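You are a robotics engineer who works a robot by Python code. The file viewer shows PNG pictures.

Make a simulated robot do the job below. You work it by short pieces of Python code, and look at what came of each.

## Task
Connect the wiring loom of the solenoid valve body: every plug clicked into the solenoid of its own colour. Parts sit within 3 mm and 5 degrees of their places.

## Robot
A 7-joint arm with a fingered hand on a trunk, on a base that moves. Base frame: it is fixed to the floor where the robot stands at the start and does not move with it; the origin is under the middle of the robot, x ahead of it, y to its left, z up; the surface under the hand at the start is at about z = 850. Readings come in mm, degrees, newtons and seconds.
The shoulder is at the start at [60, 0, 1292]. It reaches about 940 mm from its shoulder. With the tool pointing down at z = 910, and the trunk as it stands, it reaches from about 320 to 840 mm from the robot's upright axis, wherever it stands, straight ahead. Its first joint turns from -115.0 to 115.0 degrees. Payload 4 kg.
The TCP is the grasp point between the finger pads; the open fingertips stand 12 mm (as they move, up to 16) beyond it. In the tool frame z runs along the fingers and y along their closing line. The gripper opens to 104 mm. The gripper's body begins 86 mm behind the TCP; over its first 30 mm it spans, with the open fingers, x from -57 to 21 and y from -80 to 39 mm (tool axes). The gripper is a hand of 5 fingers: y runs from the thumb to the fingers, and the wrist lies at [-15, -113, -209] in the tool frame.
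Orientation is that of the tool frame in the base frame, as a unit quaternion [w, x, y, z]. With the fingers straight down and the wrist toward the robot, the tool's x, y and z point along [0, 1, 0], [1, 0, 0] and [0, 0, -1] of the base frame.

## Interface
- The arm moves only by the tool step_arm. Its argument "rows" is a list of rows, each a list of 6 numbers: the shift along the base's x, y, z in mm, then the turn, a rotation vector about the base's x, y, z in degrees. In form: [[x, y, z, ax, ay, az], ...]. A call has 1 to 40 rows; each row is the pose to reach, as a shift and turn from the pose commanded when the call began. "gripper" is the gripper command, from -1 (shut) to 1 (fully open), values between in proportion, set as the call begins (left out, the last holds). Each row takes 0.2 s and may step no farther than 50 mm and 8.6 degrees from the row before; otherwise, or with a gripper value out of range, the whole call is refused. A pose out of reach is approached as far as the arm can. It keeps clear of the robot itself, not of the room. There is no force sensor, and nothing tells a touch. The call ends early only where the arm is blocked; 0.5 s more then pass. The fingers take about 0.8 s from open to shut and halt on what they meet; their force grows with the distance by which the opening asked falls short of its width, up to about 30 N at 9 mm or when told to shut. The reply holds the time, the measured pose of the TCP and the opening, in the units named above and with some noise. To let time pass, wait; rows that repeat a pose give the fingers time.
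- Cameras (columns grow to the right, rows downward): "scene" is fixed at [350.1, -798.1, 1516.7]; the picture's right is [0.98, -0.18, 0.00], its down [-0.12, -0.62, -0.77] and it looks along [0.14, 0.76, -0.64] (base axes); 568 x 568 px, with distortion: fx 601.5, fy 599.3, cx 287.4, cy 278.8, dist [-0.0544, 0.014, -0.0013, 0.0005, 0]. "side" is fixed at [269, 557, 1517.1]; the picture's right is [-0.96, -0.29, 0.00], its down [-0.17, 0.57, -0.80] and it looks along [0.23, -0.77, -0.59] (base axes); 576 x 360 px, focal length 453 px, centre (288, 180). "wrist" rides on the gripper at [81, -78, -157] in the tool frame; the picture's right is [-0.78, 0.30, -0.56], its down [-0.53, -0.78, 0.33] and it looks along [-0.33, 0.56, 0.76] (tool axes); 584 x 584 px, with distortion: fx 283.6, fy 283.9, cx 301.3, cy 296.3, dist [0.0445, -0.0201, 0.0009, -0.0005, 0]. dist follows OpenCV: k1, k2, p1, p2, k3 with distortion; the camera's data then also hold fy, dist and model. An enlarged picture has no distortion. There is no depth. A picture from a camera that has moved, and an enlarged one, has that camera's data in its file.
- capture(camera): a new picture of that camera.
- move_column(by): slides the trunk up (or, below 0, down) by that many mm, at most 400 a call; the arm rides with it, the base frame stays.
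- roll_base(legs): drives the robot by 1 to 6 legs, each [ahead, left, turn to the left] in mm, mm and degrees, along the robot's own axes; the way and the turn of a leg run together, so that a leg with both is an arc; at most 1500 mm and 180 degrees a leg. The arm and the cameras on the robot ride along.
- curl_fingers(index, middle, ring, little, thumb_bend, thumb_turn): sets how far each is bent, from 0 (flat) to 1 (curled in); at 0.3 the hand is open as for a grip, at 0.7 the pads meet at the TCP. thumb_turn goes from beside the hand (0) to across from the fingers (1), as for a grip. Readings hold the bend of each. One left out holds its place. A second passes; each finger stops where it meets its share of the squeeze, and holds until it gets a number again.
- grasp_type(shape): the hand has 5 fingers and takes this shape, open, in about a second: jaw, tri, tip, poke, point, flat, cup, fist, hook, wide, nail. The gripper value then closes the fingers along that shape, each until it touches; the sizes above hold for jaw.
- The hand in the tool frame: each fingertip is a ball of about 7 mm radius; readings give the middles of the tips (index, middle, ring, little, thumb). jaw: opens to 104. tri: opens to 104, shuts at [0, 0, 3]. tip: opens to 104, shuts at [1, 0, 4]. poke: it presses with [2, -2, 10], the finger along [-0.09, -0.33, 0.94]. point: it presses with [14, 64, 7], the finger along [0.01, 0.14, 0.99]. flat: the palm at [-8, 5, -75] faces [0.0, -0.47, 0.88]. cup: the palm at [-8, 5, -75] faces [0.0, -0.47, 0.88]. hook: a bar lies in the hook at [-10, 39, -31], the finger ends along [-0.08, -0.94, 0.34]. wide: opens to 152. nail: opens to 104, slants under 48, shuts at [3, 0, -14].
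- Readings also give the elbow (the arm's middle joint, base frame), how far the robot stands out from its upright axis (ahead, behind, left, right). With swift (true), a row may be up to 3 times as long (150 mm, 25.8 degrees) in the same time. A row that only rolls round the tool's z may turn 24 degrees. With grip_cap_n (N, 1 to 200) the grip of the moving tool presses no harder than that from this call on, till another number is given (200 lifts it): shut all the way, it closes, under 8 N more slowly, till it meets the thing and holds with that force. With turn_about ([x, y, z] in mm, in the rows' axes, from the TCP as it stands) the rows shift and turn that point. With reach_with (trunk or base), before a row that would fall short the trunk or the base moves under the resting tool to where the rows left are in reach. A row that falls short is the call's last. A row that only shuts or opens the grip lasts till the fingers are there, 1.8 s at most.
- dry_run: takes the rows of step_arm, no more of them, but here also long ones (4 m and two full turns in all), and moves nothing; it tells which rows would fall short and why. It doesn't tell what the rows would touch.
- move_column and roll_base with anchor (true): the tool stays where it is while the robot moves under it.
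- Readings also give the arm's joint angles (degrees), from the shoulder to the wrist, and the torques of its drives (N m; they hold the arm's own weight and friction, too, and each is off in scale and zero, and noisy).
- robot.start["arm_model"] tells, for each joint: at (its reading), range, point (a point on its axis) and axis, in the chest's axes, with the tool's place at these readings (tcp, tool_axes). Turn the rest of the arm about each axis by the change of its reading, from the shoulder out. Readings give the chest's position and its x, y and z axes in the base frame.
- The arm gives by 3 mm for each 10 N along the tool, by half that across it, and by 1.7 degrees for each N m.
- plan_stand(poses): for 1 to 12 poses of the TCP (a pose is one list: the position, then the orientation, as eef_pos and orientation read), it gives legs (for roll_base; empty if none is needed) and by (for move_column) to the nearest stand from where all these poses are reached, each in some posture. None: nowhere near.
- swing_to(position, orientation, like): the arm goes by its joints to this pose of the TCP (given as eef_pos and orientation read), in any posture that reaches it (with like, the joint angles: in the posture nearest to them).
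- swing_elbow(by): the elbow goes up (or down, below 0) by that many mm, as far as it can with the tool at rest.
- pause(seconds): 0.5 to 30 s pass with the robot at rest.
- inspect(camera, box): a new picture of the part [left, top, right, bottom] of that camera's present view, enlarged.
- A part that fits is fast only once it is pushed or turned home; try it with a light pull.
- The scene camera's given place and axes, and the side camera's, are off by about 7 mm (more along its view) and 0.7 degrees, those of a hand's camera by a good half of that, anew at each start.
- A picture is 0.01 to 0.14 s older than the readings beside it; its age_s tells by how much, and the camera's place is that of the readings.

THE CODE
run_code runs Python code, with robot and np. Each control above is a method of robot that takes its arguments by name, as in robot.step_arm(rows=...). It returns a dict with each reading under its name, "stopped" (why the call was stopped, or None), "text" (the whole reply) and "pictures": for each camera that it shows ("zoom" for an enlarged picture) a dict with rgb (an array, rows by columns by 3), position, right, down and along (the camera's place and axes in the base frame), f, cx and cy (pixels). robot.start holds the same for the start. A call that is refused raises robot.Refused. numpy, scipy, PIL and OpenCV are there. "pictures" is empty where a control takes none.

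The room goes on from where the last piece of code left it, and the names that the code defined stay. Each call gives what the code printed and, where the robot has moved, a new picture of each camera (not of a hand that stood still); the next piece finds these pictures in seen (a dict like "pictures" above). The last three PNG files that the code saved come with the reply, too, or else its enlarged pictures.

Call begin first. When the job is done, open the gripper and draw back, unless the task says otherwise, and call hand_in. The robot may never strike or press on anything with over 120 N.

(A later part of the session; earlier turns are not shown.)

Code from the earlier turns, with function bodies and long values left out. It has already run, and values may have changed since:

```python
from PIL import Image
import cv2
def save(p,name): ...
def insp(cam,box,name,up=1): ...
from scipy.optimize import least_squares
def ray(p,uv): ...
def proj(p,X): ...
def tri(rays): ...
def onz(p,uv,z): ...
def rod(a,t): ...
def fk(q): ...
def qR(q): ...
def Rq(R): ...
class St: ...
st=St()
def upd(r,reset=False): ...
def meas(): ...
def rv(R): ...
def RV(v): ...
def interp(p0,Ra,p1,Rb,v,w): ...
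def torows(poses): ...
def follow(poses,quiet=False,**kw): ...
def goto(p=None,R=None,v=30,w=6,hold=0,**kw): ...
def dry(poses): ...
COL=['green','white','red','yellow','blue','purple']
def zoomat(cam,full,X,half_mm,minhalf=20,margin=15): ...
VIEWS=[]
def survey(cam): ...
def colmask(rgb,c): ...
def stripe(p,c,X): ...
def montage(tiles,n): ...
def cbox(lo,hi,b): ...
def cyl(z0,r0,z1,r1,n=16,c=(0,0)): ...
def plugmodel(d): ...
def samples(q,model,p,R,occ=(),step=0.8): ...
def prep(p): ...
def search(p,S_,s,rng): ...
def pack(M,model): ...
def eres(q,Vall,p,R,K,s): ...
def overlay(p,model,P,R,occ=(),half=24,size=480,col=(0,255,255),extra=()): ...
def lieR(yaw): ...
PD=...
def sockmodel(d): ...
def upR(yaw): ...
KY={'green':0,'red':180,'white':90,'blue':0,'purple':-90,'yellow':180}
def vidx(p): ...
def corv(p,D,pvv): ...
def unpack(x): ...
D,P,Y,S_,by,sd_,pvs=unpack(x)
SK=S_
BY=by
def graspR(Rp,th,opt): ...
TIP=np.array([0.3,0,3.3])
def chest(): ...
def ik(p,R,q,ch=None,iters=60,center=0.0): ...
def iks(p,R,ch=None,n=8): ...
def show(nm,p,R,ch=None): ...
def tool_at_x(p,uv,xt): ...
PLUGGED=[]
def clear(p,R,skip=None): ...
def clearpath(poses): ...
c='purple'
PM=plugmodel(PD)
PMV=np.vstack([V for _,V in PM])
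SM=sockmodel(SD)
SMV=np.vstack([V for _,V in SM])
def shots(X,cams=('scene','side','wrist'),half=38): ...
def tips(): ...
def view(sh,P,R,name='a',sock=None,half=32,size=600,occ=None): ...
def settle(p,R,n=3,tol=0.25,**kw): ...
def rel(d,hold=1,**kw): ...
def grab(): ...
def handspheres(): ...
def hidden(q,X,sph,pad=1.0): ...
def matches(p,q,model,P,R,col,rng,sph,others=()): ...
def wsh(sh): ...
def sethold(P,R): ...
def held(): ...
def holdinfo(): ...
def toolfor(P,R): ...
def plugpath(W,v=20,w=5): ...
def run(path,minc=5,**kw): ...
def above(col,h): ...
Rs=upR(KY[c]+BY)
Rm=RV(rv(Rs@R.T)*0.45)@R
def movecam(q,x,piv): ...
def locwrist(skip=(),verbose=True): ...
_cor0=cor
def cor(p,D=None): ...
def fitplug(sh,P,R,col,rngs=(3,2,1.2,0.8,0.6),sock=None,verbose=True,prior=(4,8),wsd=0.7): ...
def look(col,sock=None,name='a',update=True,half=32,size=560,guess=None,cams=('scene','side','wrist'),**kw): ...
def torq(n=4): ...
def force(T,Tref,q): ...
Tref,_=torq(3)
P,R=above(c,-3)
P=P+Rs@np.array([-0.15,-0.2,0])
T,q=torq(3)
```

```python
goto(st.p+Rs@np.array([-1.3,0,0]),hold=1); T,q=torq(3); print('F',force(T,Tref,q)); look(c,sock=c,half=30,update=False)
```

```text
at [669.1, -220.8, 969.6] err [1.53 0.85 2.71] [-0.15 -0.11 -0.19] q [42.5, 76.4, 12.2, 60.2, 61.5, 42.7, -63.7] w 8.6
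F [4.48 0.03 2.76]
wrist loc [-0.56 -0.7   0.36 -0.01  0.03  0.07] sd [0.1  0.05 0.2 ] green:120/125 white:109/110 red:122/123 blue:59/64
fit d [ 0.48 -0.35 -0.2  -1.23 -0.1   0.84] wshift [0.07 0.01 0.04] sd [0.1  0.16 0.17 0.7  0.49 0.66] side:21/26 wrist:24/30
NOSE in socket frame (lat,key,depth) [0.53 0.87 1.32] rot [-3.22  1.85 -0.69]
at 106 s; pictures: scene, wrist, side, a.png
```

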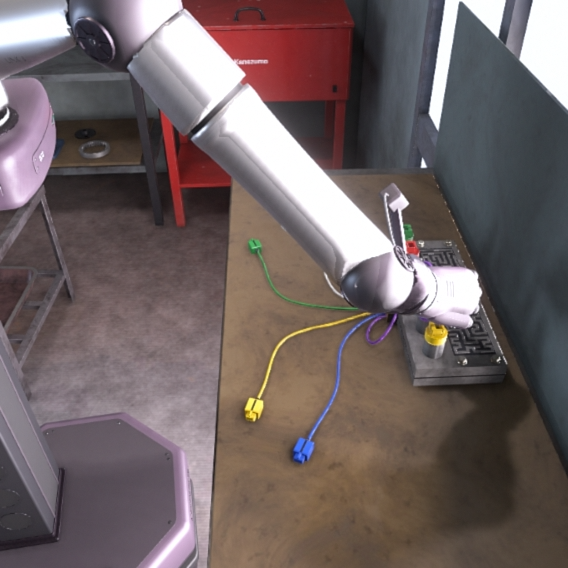

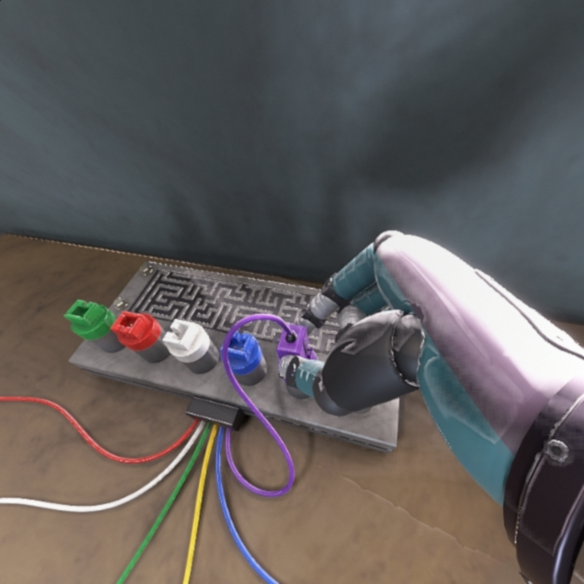

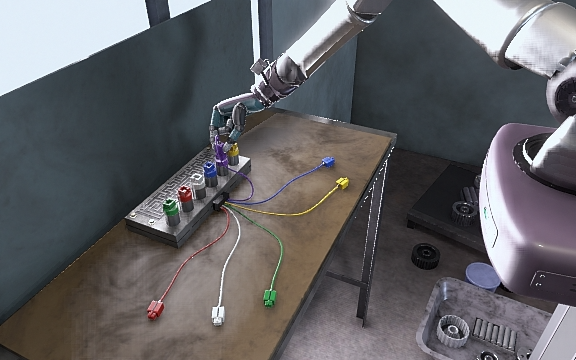

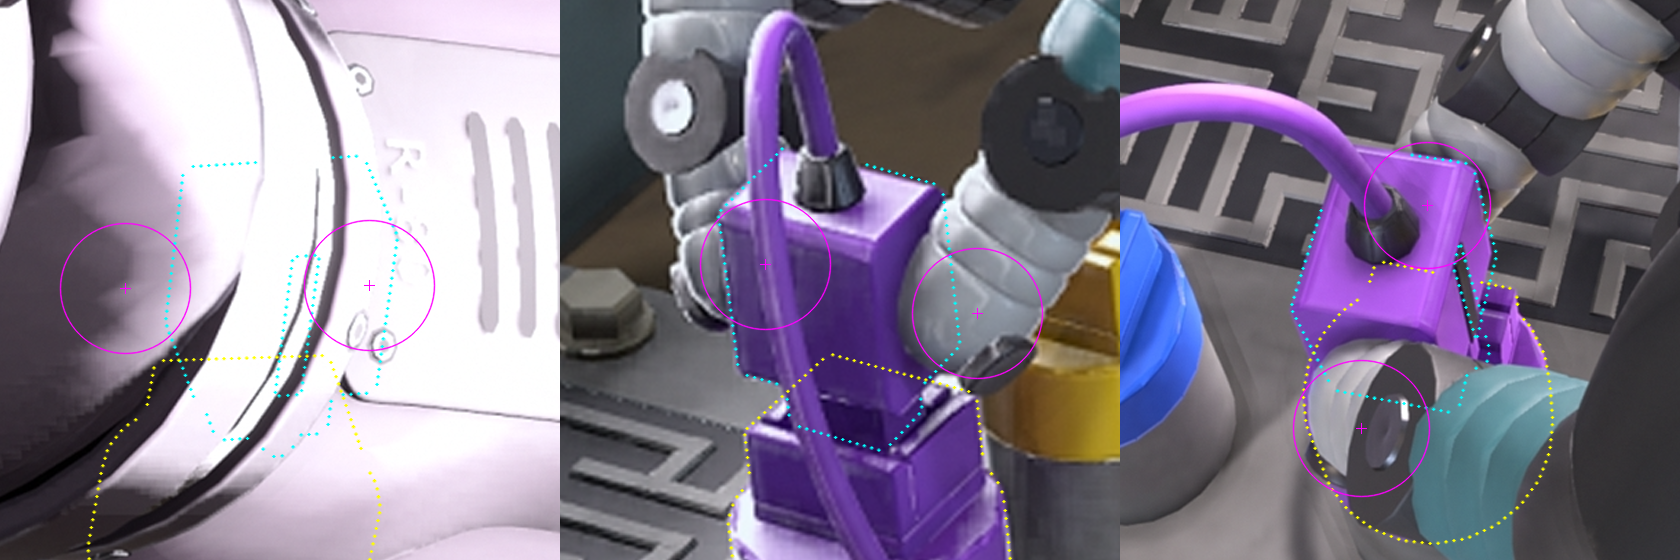

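```python
def closeup(X,cams=('scene','side','wrist'),half=20,size=800,name='b'):
    sh=shots(np.array(X,float),cams=cams,half=half*1.15); T=[overlay(p,None,np.array(X,float),None,half=half,size=size) for p in sh.values()]
    Image.fromarray(np.hstack(T)).save(name+'.png'); return sh
sh=closeup(SK[c]+[0,0,3],cams=('side','wrist'),half=22)
p=VIEWS[1]['z']['spurple']; p2=VIEWS[8]['z']['spurple']
T=[]
for p,shf in ((p,0),(p2,1)):
    if shf: p=dict(p,position=p['position']+pvs[8][:3])
    im=overlay(p,None,SK[c]+[0,0,3],None,half=22,size=800); q=cor(p); P=SK[c]+[0,0,3]; s=q['f']/((P-q['position'])@q['along']); k=400/22/s
    for dz in (0,):
        pts=np.array([[-6.14,-4.33,dz],[6.14,-4.33,dz],[6.14,4.3,dz],[1.5,4.3,dz],[1.5,7.5,dz],[-1.5,7.5,dz],[-1.5,4.3,dz],[-6.14,4.3,dz]])@Rs.T+SK[c]
        cv2.polylines(im,[np.int32(((proj(q,pts)-proj(q,P))*k+400)*16)],True,(0,255,255),1,cv2.LINE_AA,4)
    T.append(im)
Image.fromarray(np.hstack(T)).save('c.png')
```

```text
at 106 s; pictures: b.png, c.png
```

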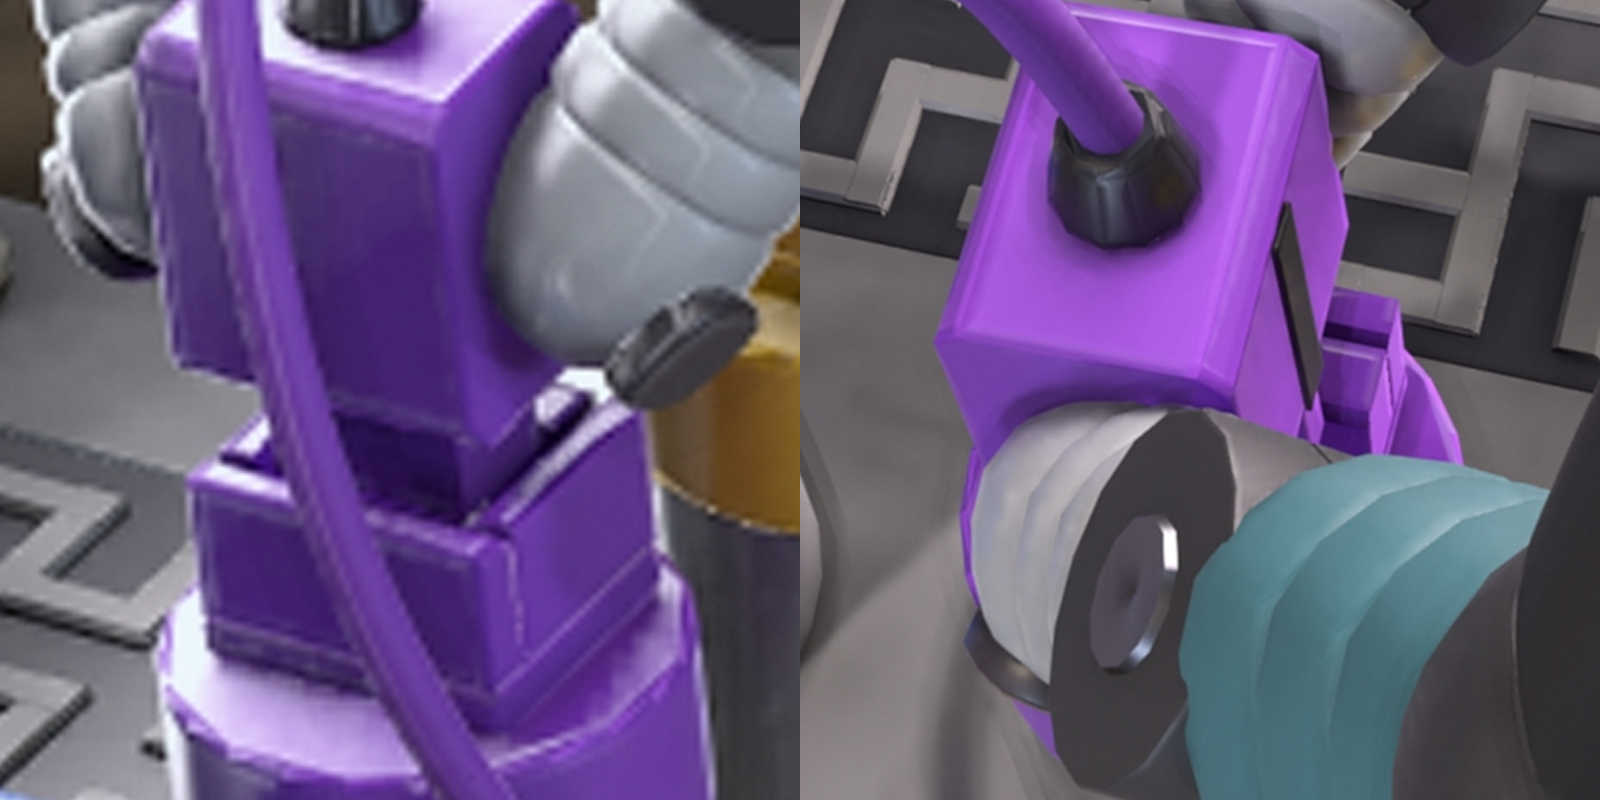

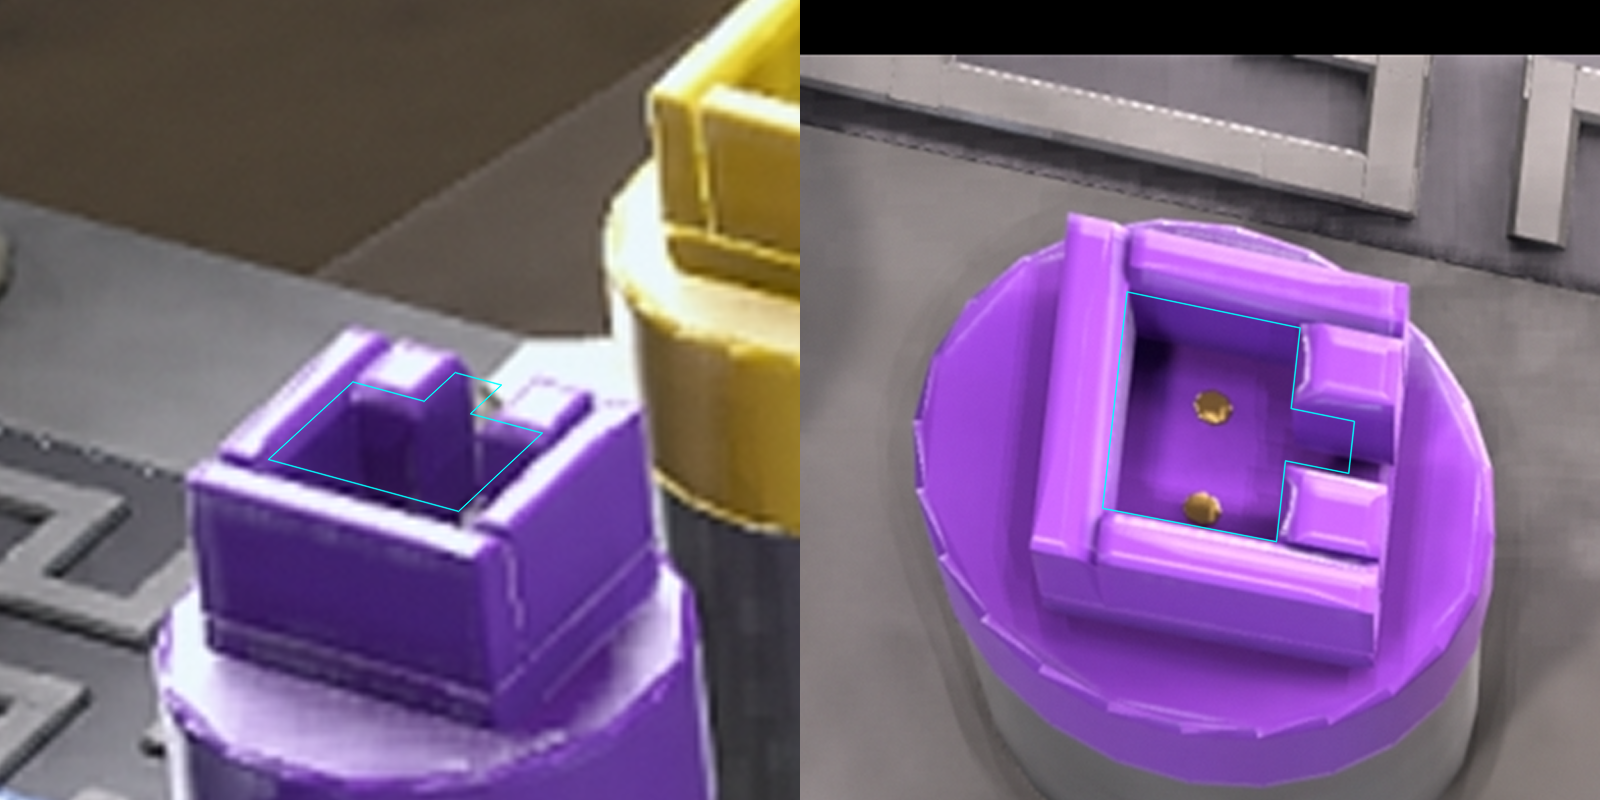

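```python
goto(st.p+Rs@np.array([1.3,0,0]),hold=1); T,q=torq(2); print('F',force(T,Tref,q))
goto(st.p+[0,0,-3],v=1.5,hold=1); T,q=torq(3); print('F',force(T,Tref,q)); look(c,sock=c,name=None,update=False,guess=(st.P+[0,0,-1.5],st.Rp)); sh=closeup(SK[c]+[0,0,8],cams=('side','wrist'),half=26)
```

```text
at [668.3, -221.2, 969.7] err [-0.55  0.65  2.81] [-0.16 -0.17 -0.04] q [42.5, 76.5, 12.1, 60.0, 61.4, 42.9, -63.6] w 8.7
F [ 2.01 -0.16  3.2 ]
at [669.1, -222.1, 968.0] err [ 0.25 -0.25  4.11] [ 0.02 -0.21  0.03] q [42.4, 76.8, 12.1, 59.6, 61.3, 42.9, -63.5] w 8.7
F [ 1.64 -0.27  7.12]
wrist loc [ 0.5   0.08 -0.43  0.01  0.02  0.02] sd [0.1  0.05 0.19] green:120/125 white:109/110 red:122/123 blue:67/70
fit d [ 0.85  0.73  0.3   1.93  5.2  -1.97] wshift [ 0.01  0.03 -0.09] sd [0.11 0.16 0.2  0.69 0.58 0.68] side:17/27 wrist:27/37
NOSE in socket frame (lat,key,depth) [-0.54 -0.36  2.51] rot [-2.08 -3.62  1.15]
at 109 s; pictures: scene, wrist, side, b.png
```

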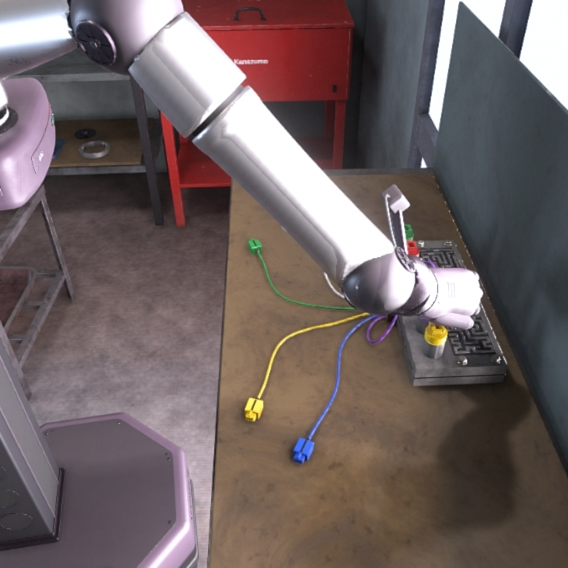

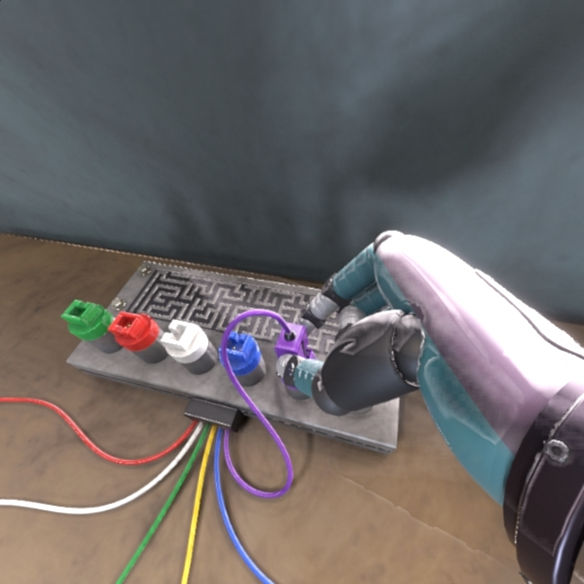

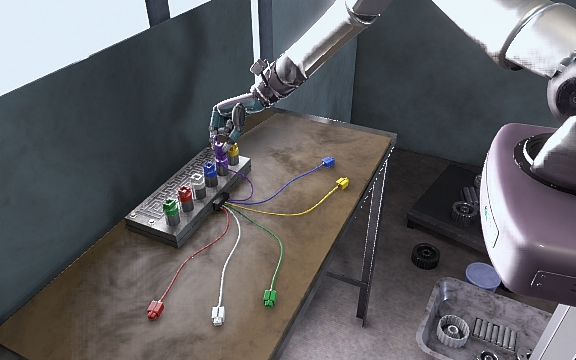

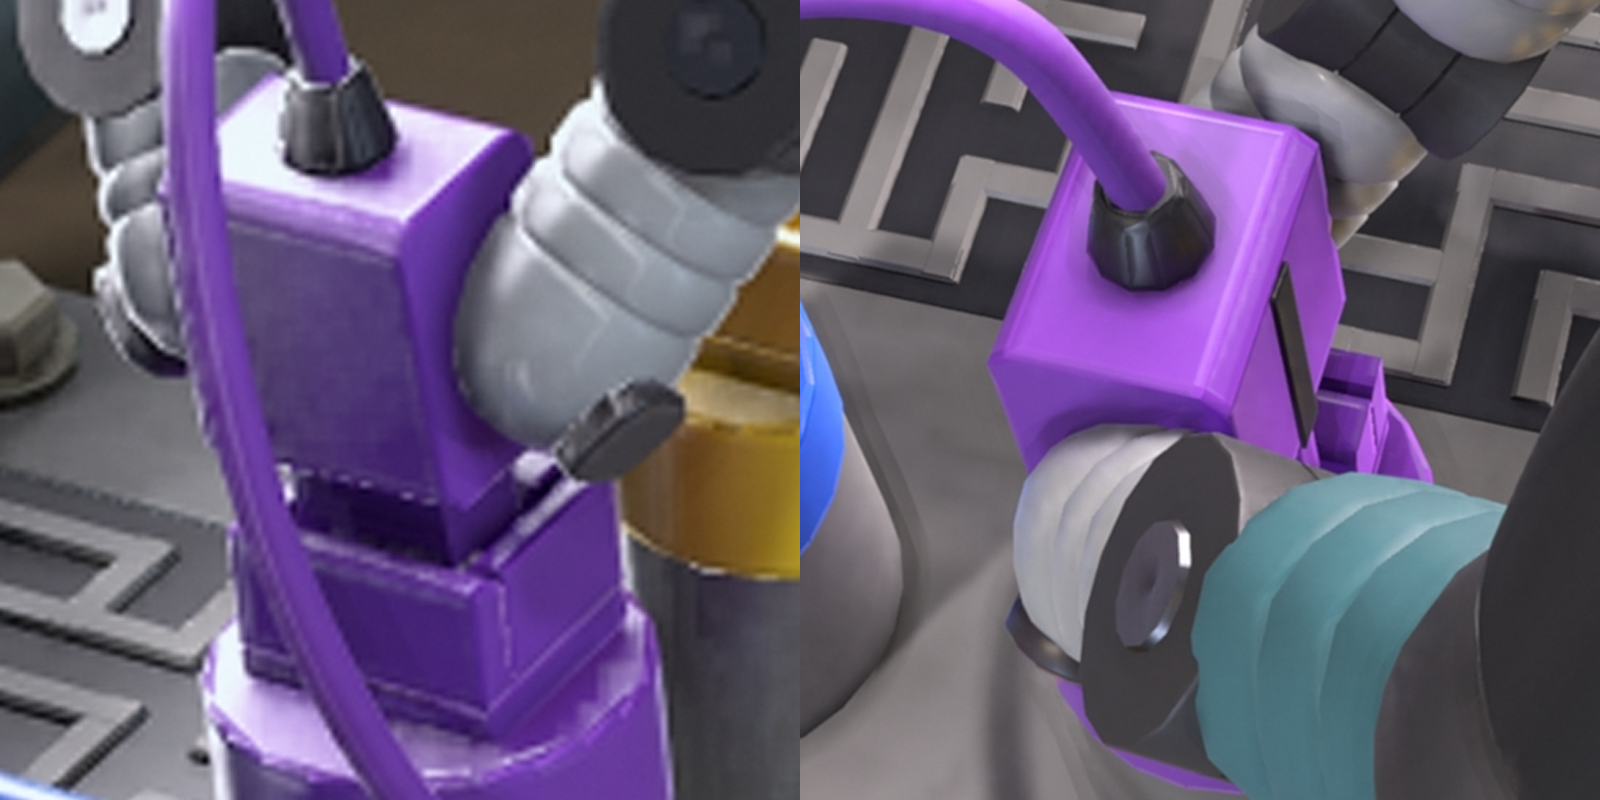

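```python
def turnabout(X,rot,shift=(0,0,0),**kw):
    Rr=RV(rot); return goto(Rr@(st.p-X)+X+np.array(shift,float),Rr@st.R,**kw)
def chk(col,dz=0,name=None,n=2):
    T,q=torq(n); st.F=force(T,Tref,q); print('F',st.F,'in socket',upR(KY[col]+BY).T@st.F); look(col,sock=col,name=name,update=False,guess=(st.P+[0,0,dz],st.Rp))
turnabout(SK[c]+[0,0,8],Rs@np.array([2,4,0.]),w=2,hold=1); chk(c,-0.5)
goto(st.p+[0,0,-3],v=1.5,hold=1); chk(c,-1.5)
sh=closeup(SK[c]+[0,0,8],cams=('side','wrist'),half=26)
```

```text
at [669.2, -222.7, 966.5] err [ 0.74 -0.72  2.77] [ 0.  -0.2 -0.1] q [45.4, 78.4, 15.9, 60.4, 63.9, 43.0, -69.8] w 9.2
F [ 0.21 -0.81  6.48] in socket [ 0.32  0.77 -6.48]
wrist loc [ 0.41  0.31 -0.2   0.05  0.07 -0.02] sd [0.11 0.06 0.19] green:119/121 white:112/114 red:121/121 blue:68/71
fit d [-1.04 -0.75  0.54  0.89 -8.74 -1.1 ] wshift [0.07 0.02 0.03] sd [0.1  0.17 0.15 0.79 0.49 0.5 ] side:20/24 wrist:32/40
NOSE in socket frame (lat,key,depth) [ 1.32 -0.17  2.45] rot [0.23 4.84 2.33]
at [669.1, -222.6, 965.8] err [ 0.64 -0.62  5.07] [ 0.19 -0.19 -0.18] q [45.4, 78.9, 15.8, 59.8, 63.8, 43.3, -69.6] w 9.0
F [-0.78 -0.26  9.98] in socket [-0.74  0.37 -9.98]
wrist loc [ 0.93  0.93 -0.98 -0.02  0.04  0.01] sd [0.11 0.06 0.18] green:117/121 white:112/113 red:121/121 blue:74/77
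fit d [-0.19 -0.26  1.17  4.83 -0.32  0.09] wshift [0.09 0.02 0.03] sd [0.11 0.15 0.15 0.59 0.73 0.58] side:14/18 wrist:26/29
NOSE in socket frame (lat,key,depth) [ 1.04 -1.46  2.73] rot [5.05 4.34 2.45]
at 113 s; pictures: scene, wrist, side, b.png
```

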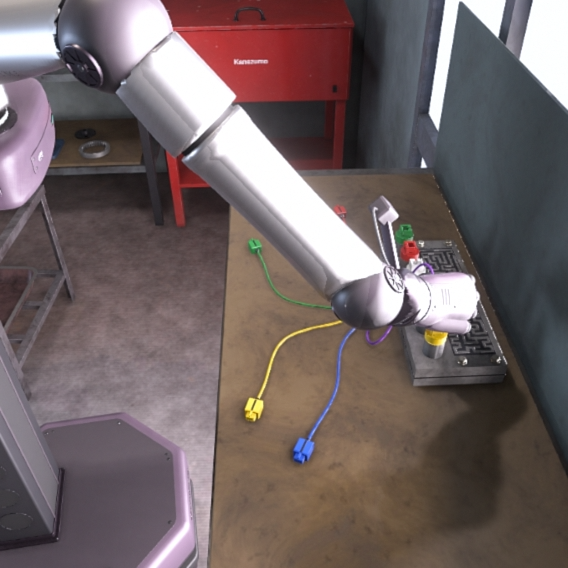

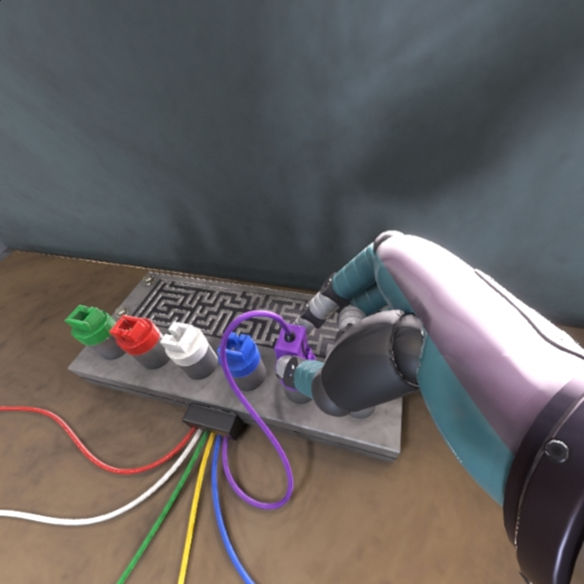

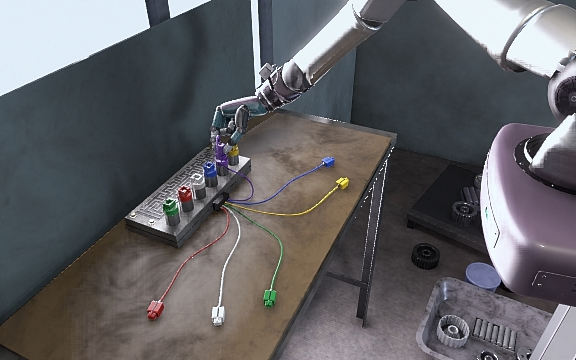

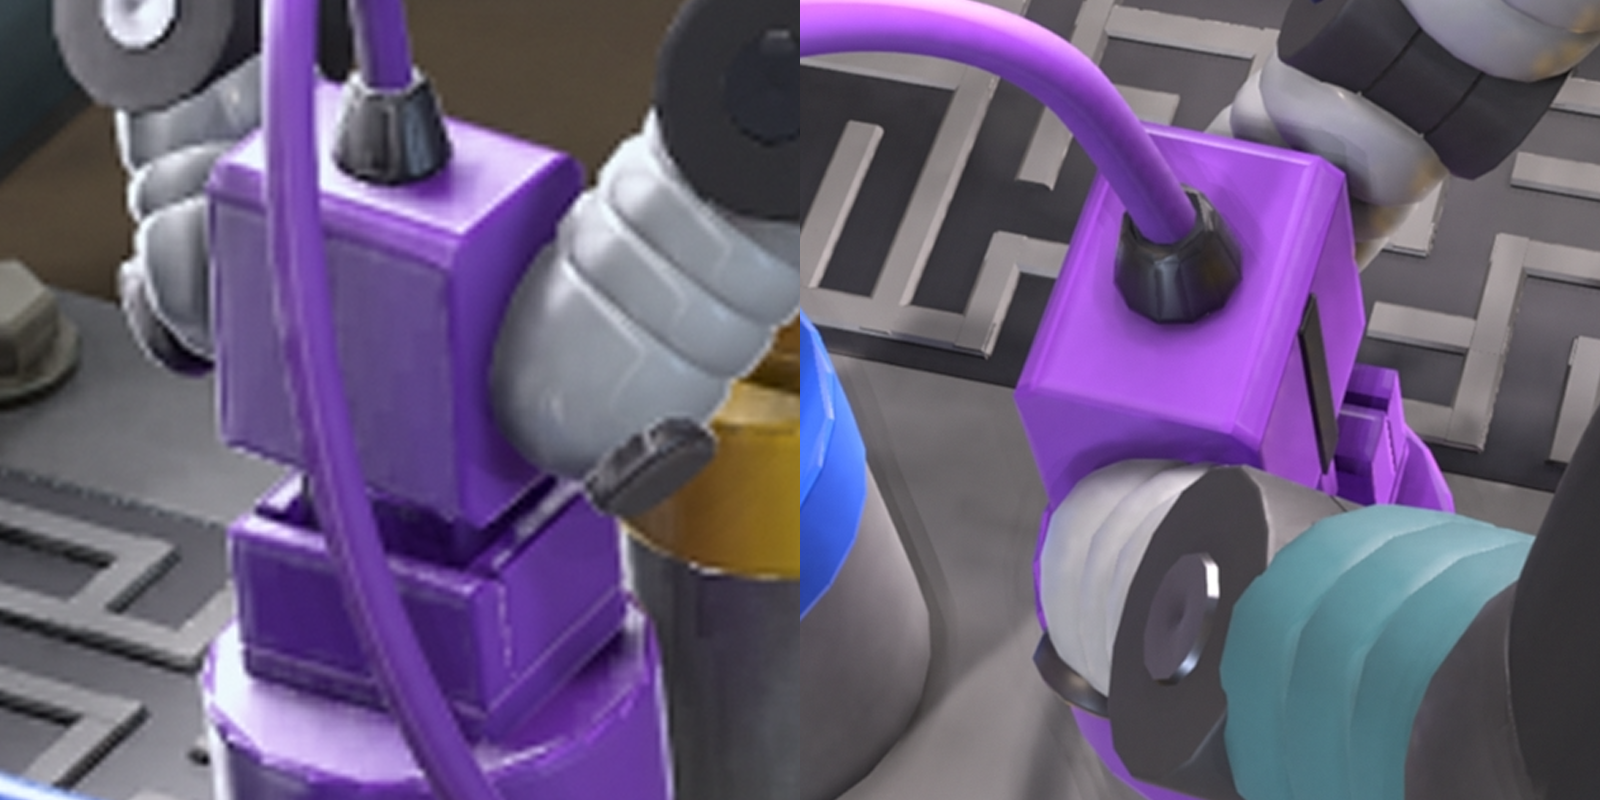

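```python
goto(st.p+Rs@np.array([0.8,-1.2,1.5]),hold=1); chk(c,-0.3)
goto(st.p+[0,0,-3],v=1.5,hold=1); chk(c,-1.5)
sh=closeup(SK[c]+[0,0,8],cams=('side','wrist'),half=26)
```

```text
!! None [ 0.07 -1.49  6.07] [ 0.19 -0.19 -0.18]
t: 113.8
eef_pos: [669.5, -222.4, 965.3]
orientation: [-0.21, 0.711, 0.602, 0.296]
grip_width: 9.1
shape: tip
bend: [0.67, 1.0, 1.0, 1.0, 0.62, 1.0]
fingertips: [[1.3, 9.3, 3.6], [-8.3, -1.2, -57.9], [-25.2, -4.6, -64.9], [-37.3, -4.9, -70.7], [0.8, -17.6, 2.5]]
joint angles: [45.3, 79.0, 15.8, 59.6, 63.8, 43.2, -69.5]
joint torques: [-1.33, -16.81, 0.02, -1.74, -0.63, -1.09, -0.38]
elbow: [302.2, -244.4, 1355.8]
joints allow a turn about the tool's z of: [120.0, -50.0]
trunk travel left (down, up): [-869.0, 121.0]
robot x, y, heading: [-0.1, 2.5, -0.1]
stands out: [702.0, 276.0, 276.0, 409.0]
chest position: [1.1, -1.0, 1288.6]
chest axes: [[1.0, -0.0001, -0.0005], [0.0001, 1.0, 0.0005], [0.0005, -0.0005, 1.0]]
Traceback (most recent call last):
  File "code31", line 2, in <module>
    goto(st.p+Rs@np.array([0.8,-1.2,1.5]),hold=1); chk(c,-0.3)
    ~~~~^^^^^^^^^^^^^^^^^^^^^^^^^^^^^^^^^^^^^^^^^
  File "code7", line 29, in goto
    P=interp(st.p,st.R,p,R,v,w); return follow(P+[P[-1]]*hold,**kw)
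                                        ~~~~~~^^^^^^^^^^^^^^^^^^^^^
  File "code7", line 24, in follow
    print('!!',r['stopped'],ep,er); print(r['text']); raise RuntimeError('move fell short')
                                                      ^^^^^^^^^^^^^^^^^^^^^^^^^^^^^^^^^^^^^
RuntimeError: move fell short
at 114 s; pictures: scene, wrist, side
```

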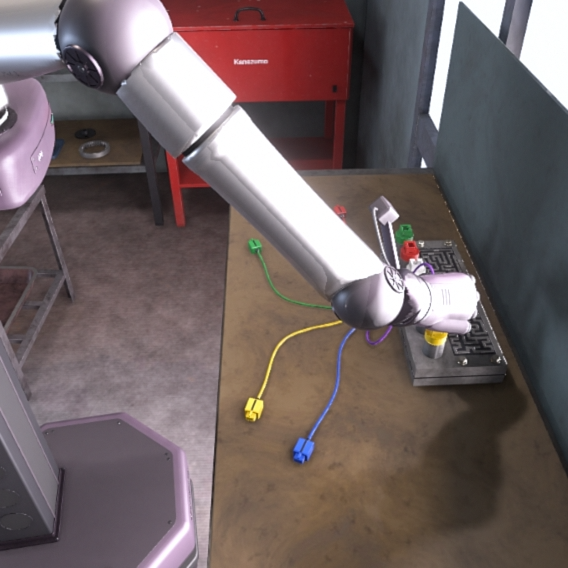

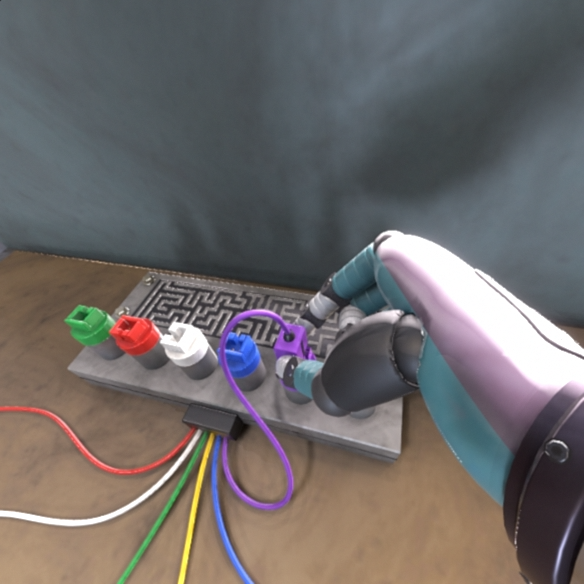

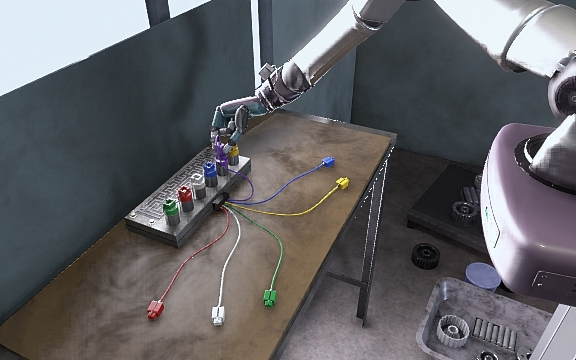

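```python
st.tol=6
def follow(poses,quiet=False,tol=None,**kw):
    tol=tol or st.tol
    while poses:
        k=1
        while k<min(40,len(poses)) and np.linalg.norm(rv(poses[k][1]@st.R.T))<150: k+=1
        part,poses=poses[:k],poses[k:]
        r=robot.step_arm(rows=torows(part),**kw); st.p,st.R=part[-1][0].copy(),part[-1][1].copy()
        ep=np.array(r['eef_pos'])-st.p; er=rv(qR(r['orientation'])@st.R.T); upd(r)
        if r['stopped'] or np.linalg.norm(ep)>tol or np.linalg.norm(er)>tol*0.7:
            print('!!',r['stopped'],ep,er); print(r['text']); raise RuntimeError('move fell short')
    if not quiet: print('at',r['eef_pos'],'err',ep,er,'q',r['joint angles'],'w',r['grip_width'])
    return r
st.tol=16
chk(c,-0.3)
goto(st.p+[0,0,-3],v=1.5,hold=1); chk(c,-1.5)
sh=closeup(SK[c]+[0,0,8],cams=('side','wrist'),half=26)
```

```text
F [-2.64 -1.14 11.18] in socket [ -2.44   1.52 -11.18]
wrist loc [ 0.47 -0.55 -0.85 -0.01  0.02 -0.07] sd [0.11 0.06 0.18] green:119/121 white:112/114 red:122/122 blue:72/75
fit d [ 0.48  0.84 -0.17 -1.68  0.35 -0.75] wshift [0.08 0.02 0.02] sd [0.11 0.16 0.16 0.59 0.71 0.57] side:13/17 wrist:31/40
NOSE in socket frame (lat,key,depth) [ 1.37 -1.78  3.24] rot [3.3  4.32 3.14]
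at [669.5, -223.0, 961.7] err [ 0.07 -2.09  5.47] [ 0.12 -0.11 -0.15] q [45.3, 79.4, 15.9, 59.5, 63.8, 43.1, -69.7] w 9.3
F [-3.18 -1.07 10.39] in socket [ -2.98   1.53 -10.39]
wrist loc [ 0.52  0.29  0.05  0.02  0.03 -0.01] sd [0.1  0.06 0.18] green:117/119 white:112/113 red:121/121 blue:75/79
fit d [-0.32 -0.12 -2.94  1.4   2.3   2.5 ] wshift [-0.01  0.01 -0.06] sd [0.1  0.17 0.17 0.75 0.7  0.65] side:15/21 wrist:24/27
NOSE in socket frame (lat,key,depth) [ 0.21 -2.    7.7 ] rot [4.36 1.74 0.74]
at 117 s; pictures: scene, wrist, side, b.png
```

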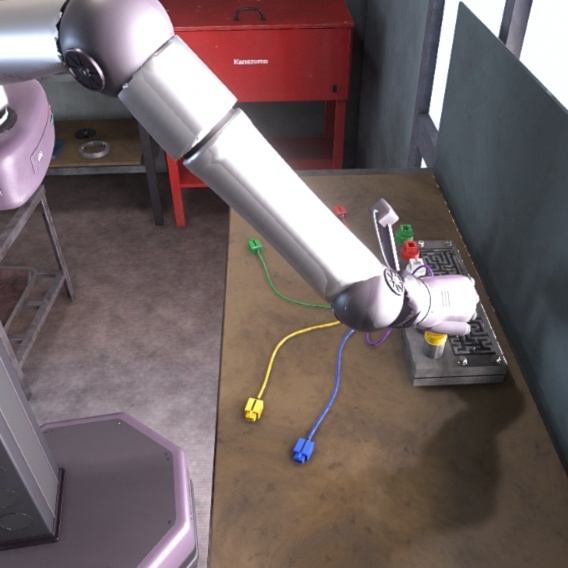

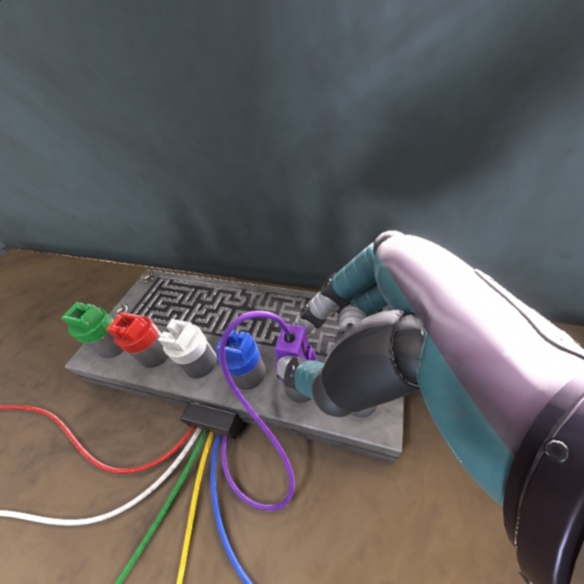

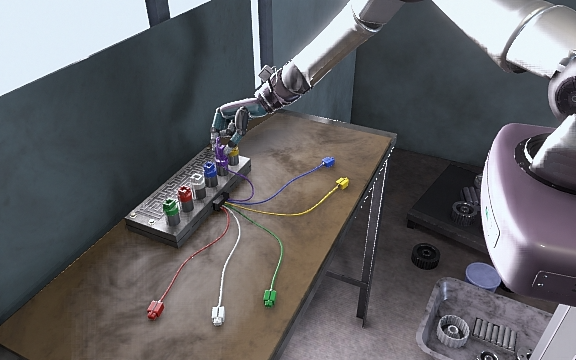

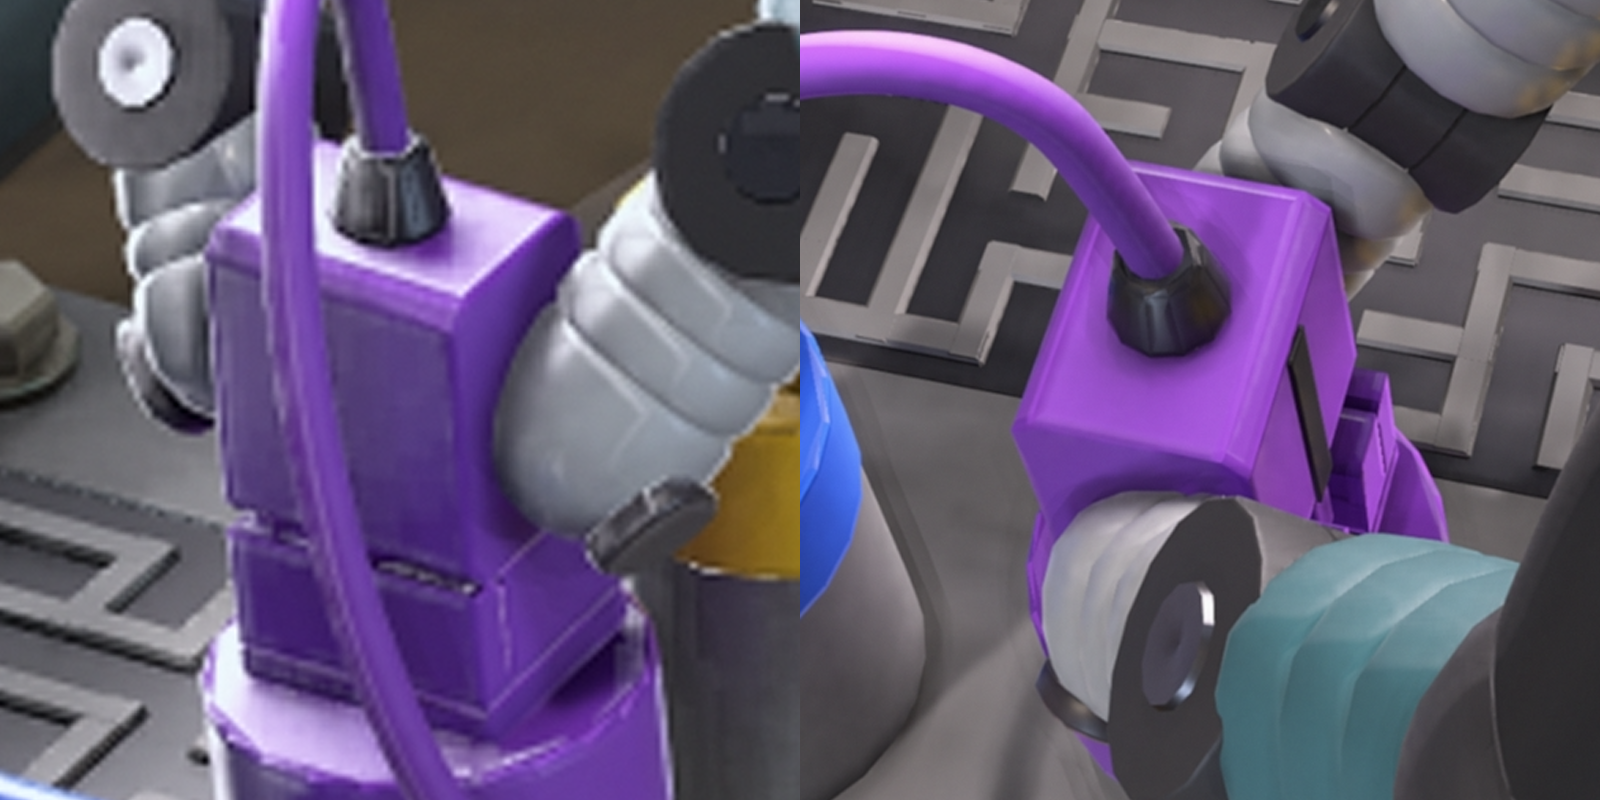

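```python
goto(st.p+[0,0,-1.5],v=1.5,hold=1); chk(c,0)
goto(st.p+Rs@np.array([-0.8,0.6,0])+[0,0,8],v=2,hold=1); chk(c,0)
goto(st.p+[0,0,3],v=1.5,hold=1); chk(c,0)
sh=closeup(SK[c]+[0,0,8],cams=('side','wrist'),half=26)
```

```text
at [669.4, -223.1, 961.4] err [-0.03 -2.19  6.67] [ 0.19 -0.19 -0.18] q [45.3, 79.5, 15.9, 59.4, 63.8, 43.1, -69.8] w 9.1
F [-1.52 -1.1  12.97] in socket [ -1.34   1.31 -12.97]
wrist loc [ 0.48  0.33  0.02  0.03  0.02 -0.01] sd [0.1  0.06 0.18] green:117/119 white:112/113 red:123/123 blue:76/79
fit d [-0.01 -0.03 -0.02  0.56 -0.05  0.12] wshift [-0.02  0.01 -0.05] sd [0.1  0.17 0.18 0.73 0.7  0.57] side:17/19 wrist:28/31
NOSE in socket frame (lat,key,depth) [ 0.19 -2.15  7.71] rot [4.93 1.69 0.63]
at [669.7, -222.4, 961.8] err [ 1.15 -1.02 -0.93] [ 0.12  0.23 -0.11] q [45.4, 78.9, 16.0, 60.2, 63.7, 42.8, -69.8] w 9.2
F [ 0.77 -1.36  0.19] in socket [ 0.96  1.23 -0.19]
wrist loc [ 0.21 -1.05 -0.47  0.01  0.05 -0.08] sd [0.11 0.06 0.18] green:116/119 white:112/114 red:120/121 blue:83/87
fit d [-0.34 -0.53 -0.19 -5.2   0.08  0.06] wshift [0.21 0.03 0.17] sd [0.1  0.16 0.23 0.6  0.46 0.67] side:15/23 wrist:23/25
NOSE in socket frame (lat,key,depth) [0.15 0.1  7.95] rot [-0.22  2.41  0.47]
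at [667.5, -222.6, 963.5] err [-1.05 -1.22 -2.23] [-0.06  0.28 -0.18] q [45.6, 78.4, 16.1, 60.9, 63.8, 42.5, -70.2] w 8.8
F [ 2.07 -2.85 -5.83] in socket [2.47 2.51 5.83]
wrist loc [ 1.01  0.42 -1.3  -0.05 -0.02 -0.09] sd [0.11 0.05 0.18] green:120/122 white:112/114 red:122/122 blue:89/91
fit d [-0.56  0.23 -0.44 -1.38 -2.11  1.53] wshift [0.06 0.01 0.03] sd [0.09 0.16 0.2  0.58 0.45 0.63] side:20/25 wrist:22/24
NOSE in socket frame (lat,key,depth) [0.32 0.27 8.34] rot [-1.23  4.71 -1.08]
at 122 s; pictures: scene, wrist, side, b.png
```

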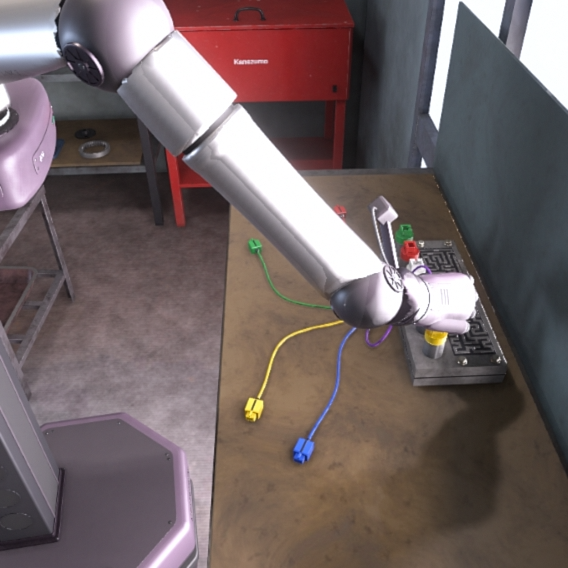

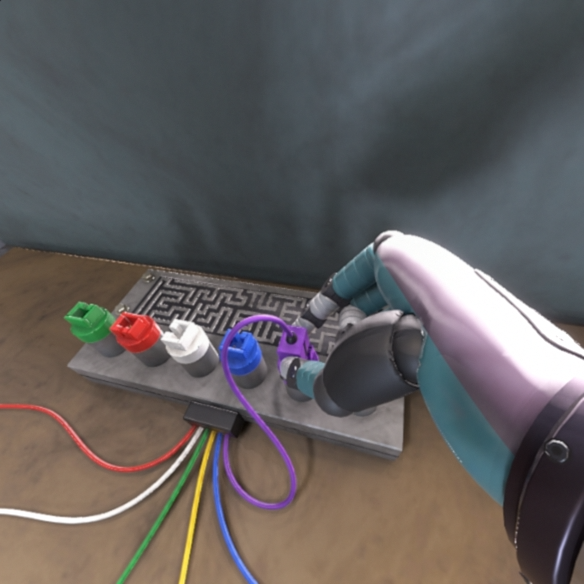

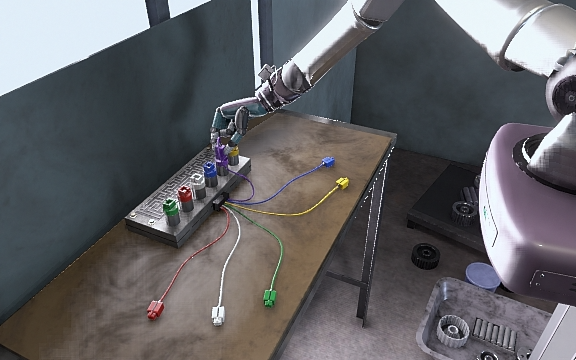

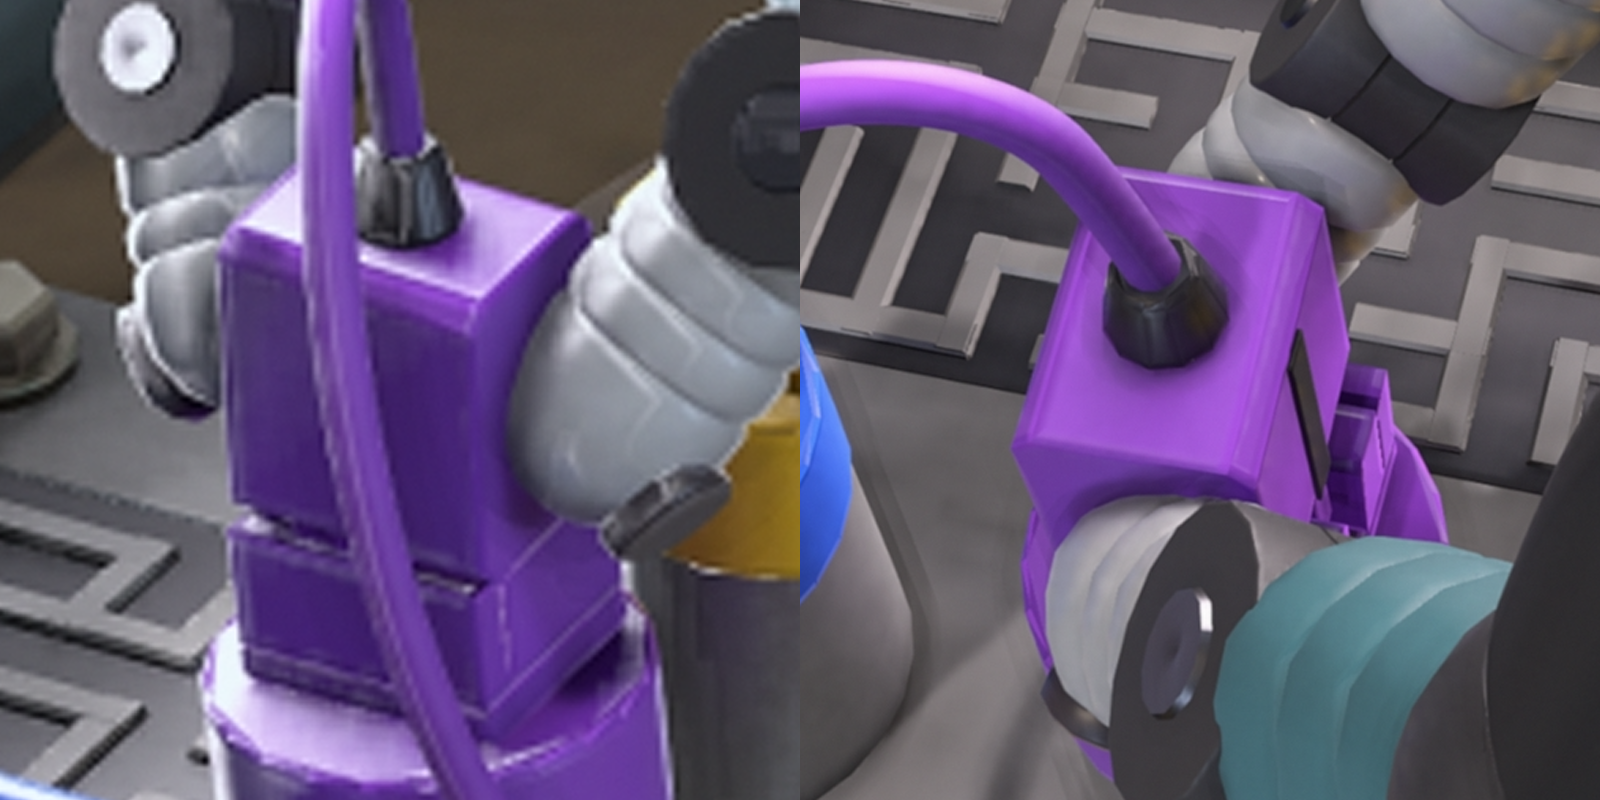

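```python
goto(st.p+[0,0,-3.5]+Rs@np.array([0.5,0.5,0]),v=2,hold=1)
goto(gripper=-0.35,hold=4); st.tol=6
goto(st.p-st.R[:,2]*25+[0,0,10],v=8); goto(st.p-st.R[:,2]*40+[-30,0,50],v=20); upd(robot.pause(seconds=0.5))
PLUGGED.append('purple')
look(c,sock=c,update=False,guess=(SK[c]+[0,0,10.9],Rs),half=30)
```

```text
at [667.4, -223.0, 963.1] err [-1.57 -1.05  0.87] [ 0.08 -0.13 -0.07] q [45.6, 78.8, 16.1, 60.3, 63.7, 42.8, -70.1] w 8.8
at [669.1, -222.7, 962.1] err [ 0.13 -0.75 -0.13] [ 0.08 -0.13 -0.07] q [45.6, 78.9, 16.1, 60.3, 63.7, 42.8, -70.1] w 36.4
at [663.9, -239.4, 990.8] err [-0.98 -1.12  0.09] [ 0.01 -0.05 -0.05] q [46.5, 75.7, 15.0, 60.7, 62.2, 45.2, -67.1] w 36.4
at [627.4, -264.9, 1071.5] err [-0.93 -0.48  1.22] [-0.09 -0.08 -0.15] q [50.4, 64.1, 13.0, 68.8, 61.1, 49.9, -64.4] w 36.4
wrist loc [ 2.26  0.57  0.56 -0.06  0.03 -0.1 ] sd [0.27 0.09 0.28] green:119/124 white:112/113 red:119/119 blue:90/92
fit d [-0.91  0.1   0.46 -0.13 -3.51  0.09] wshift [-0.18  0.1  -0.13] sd [0.04 0.07 0.16 0.43 0.32 0.44] scene:17/17 side:36/46 wrist:32/38
NOSE in socket frame (lat,key,depth) [ 0.22 -0.09  7.32] rot [ 0.39  3.5  -0.09]
at 128 s; pictures: scene, wrist, side, a.png
```

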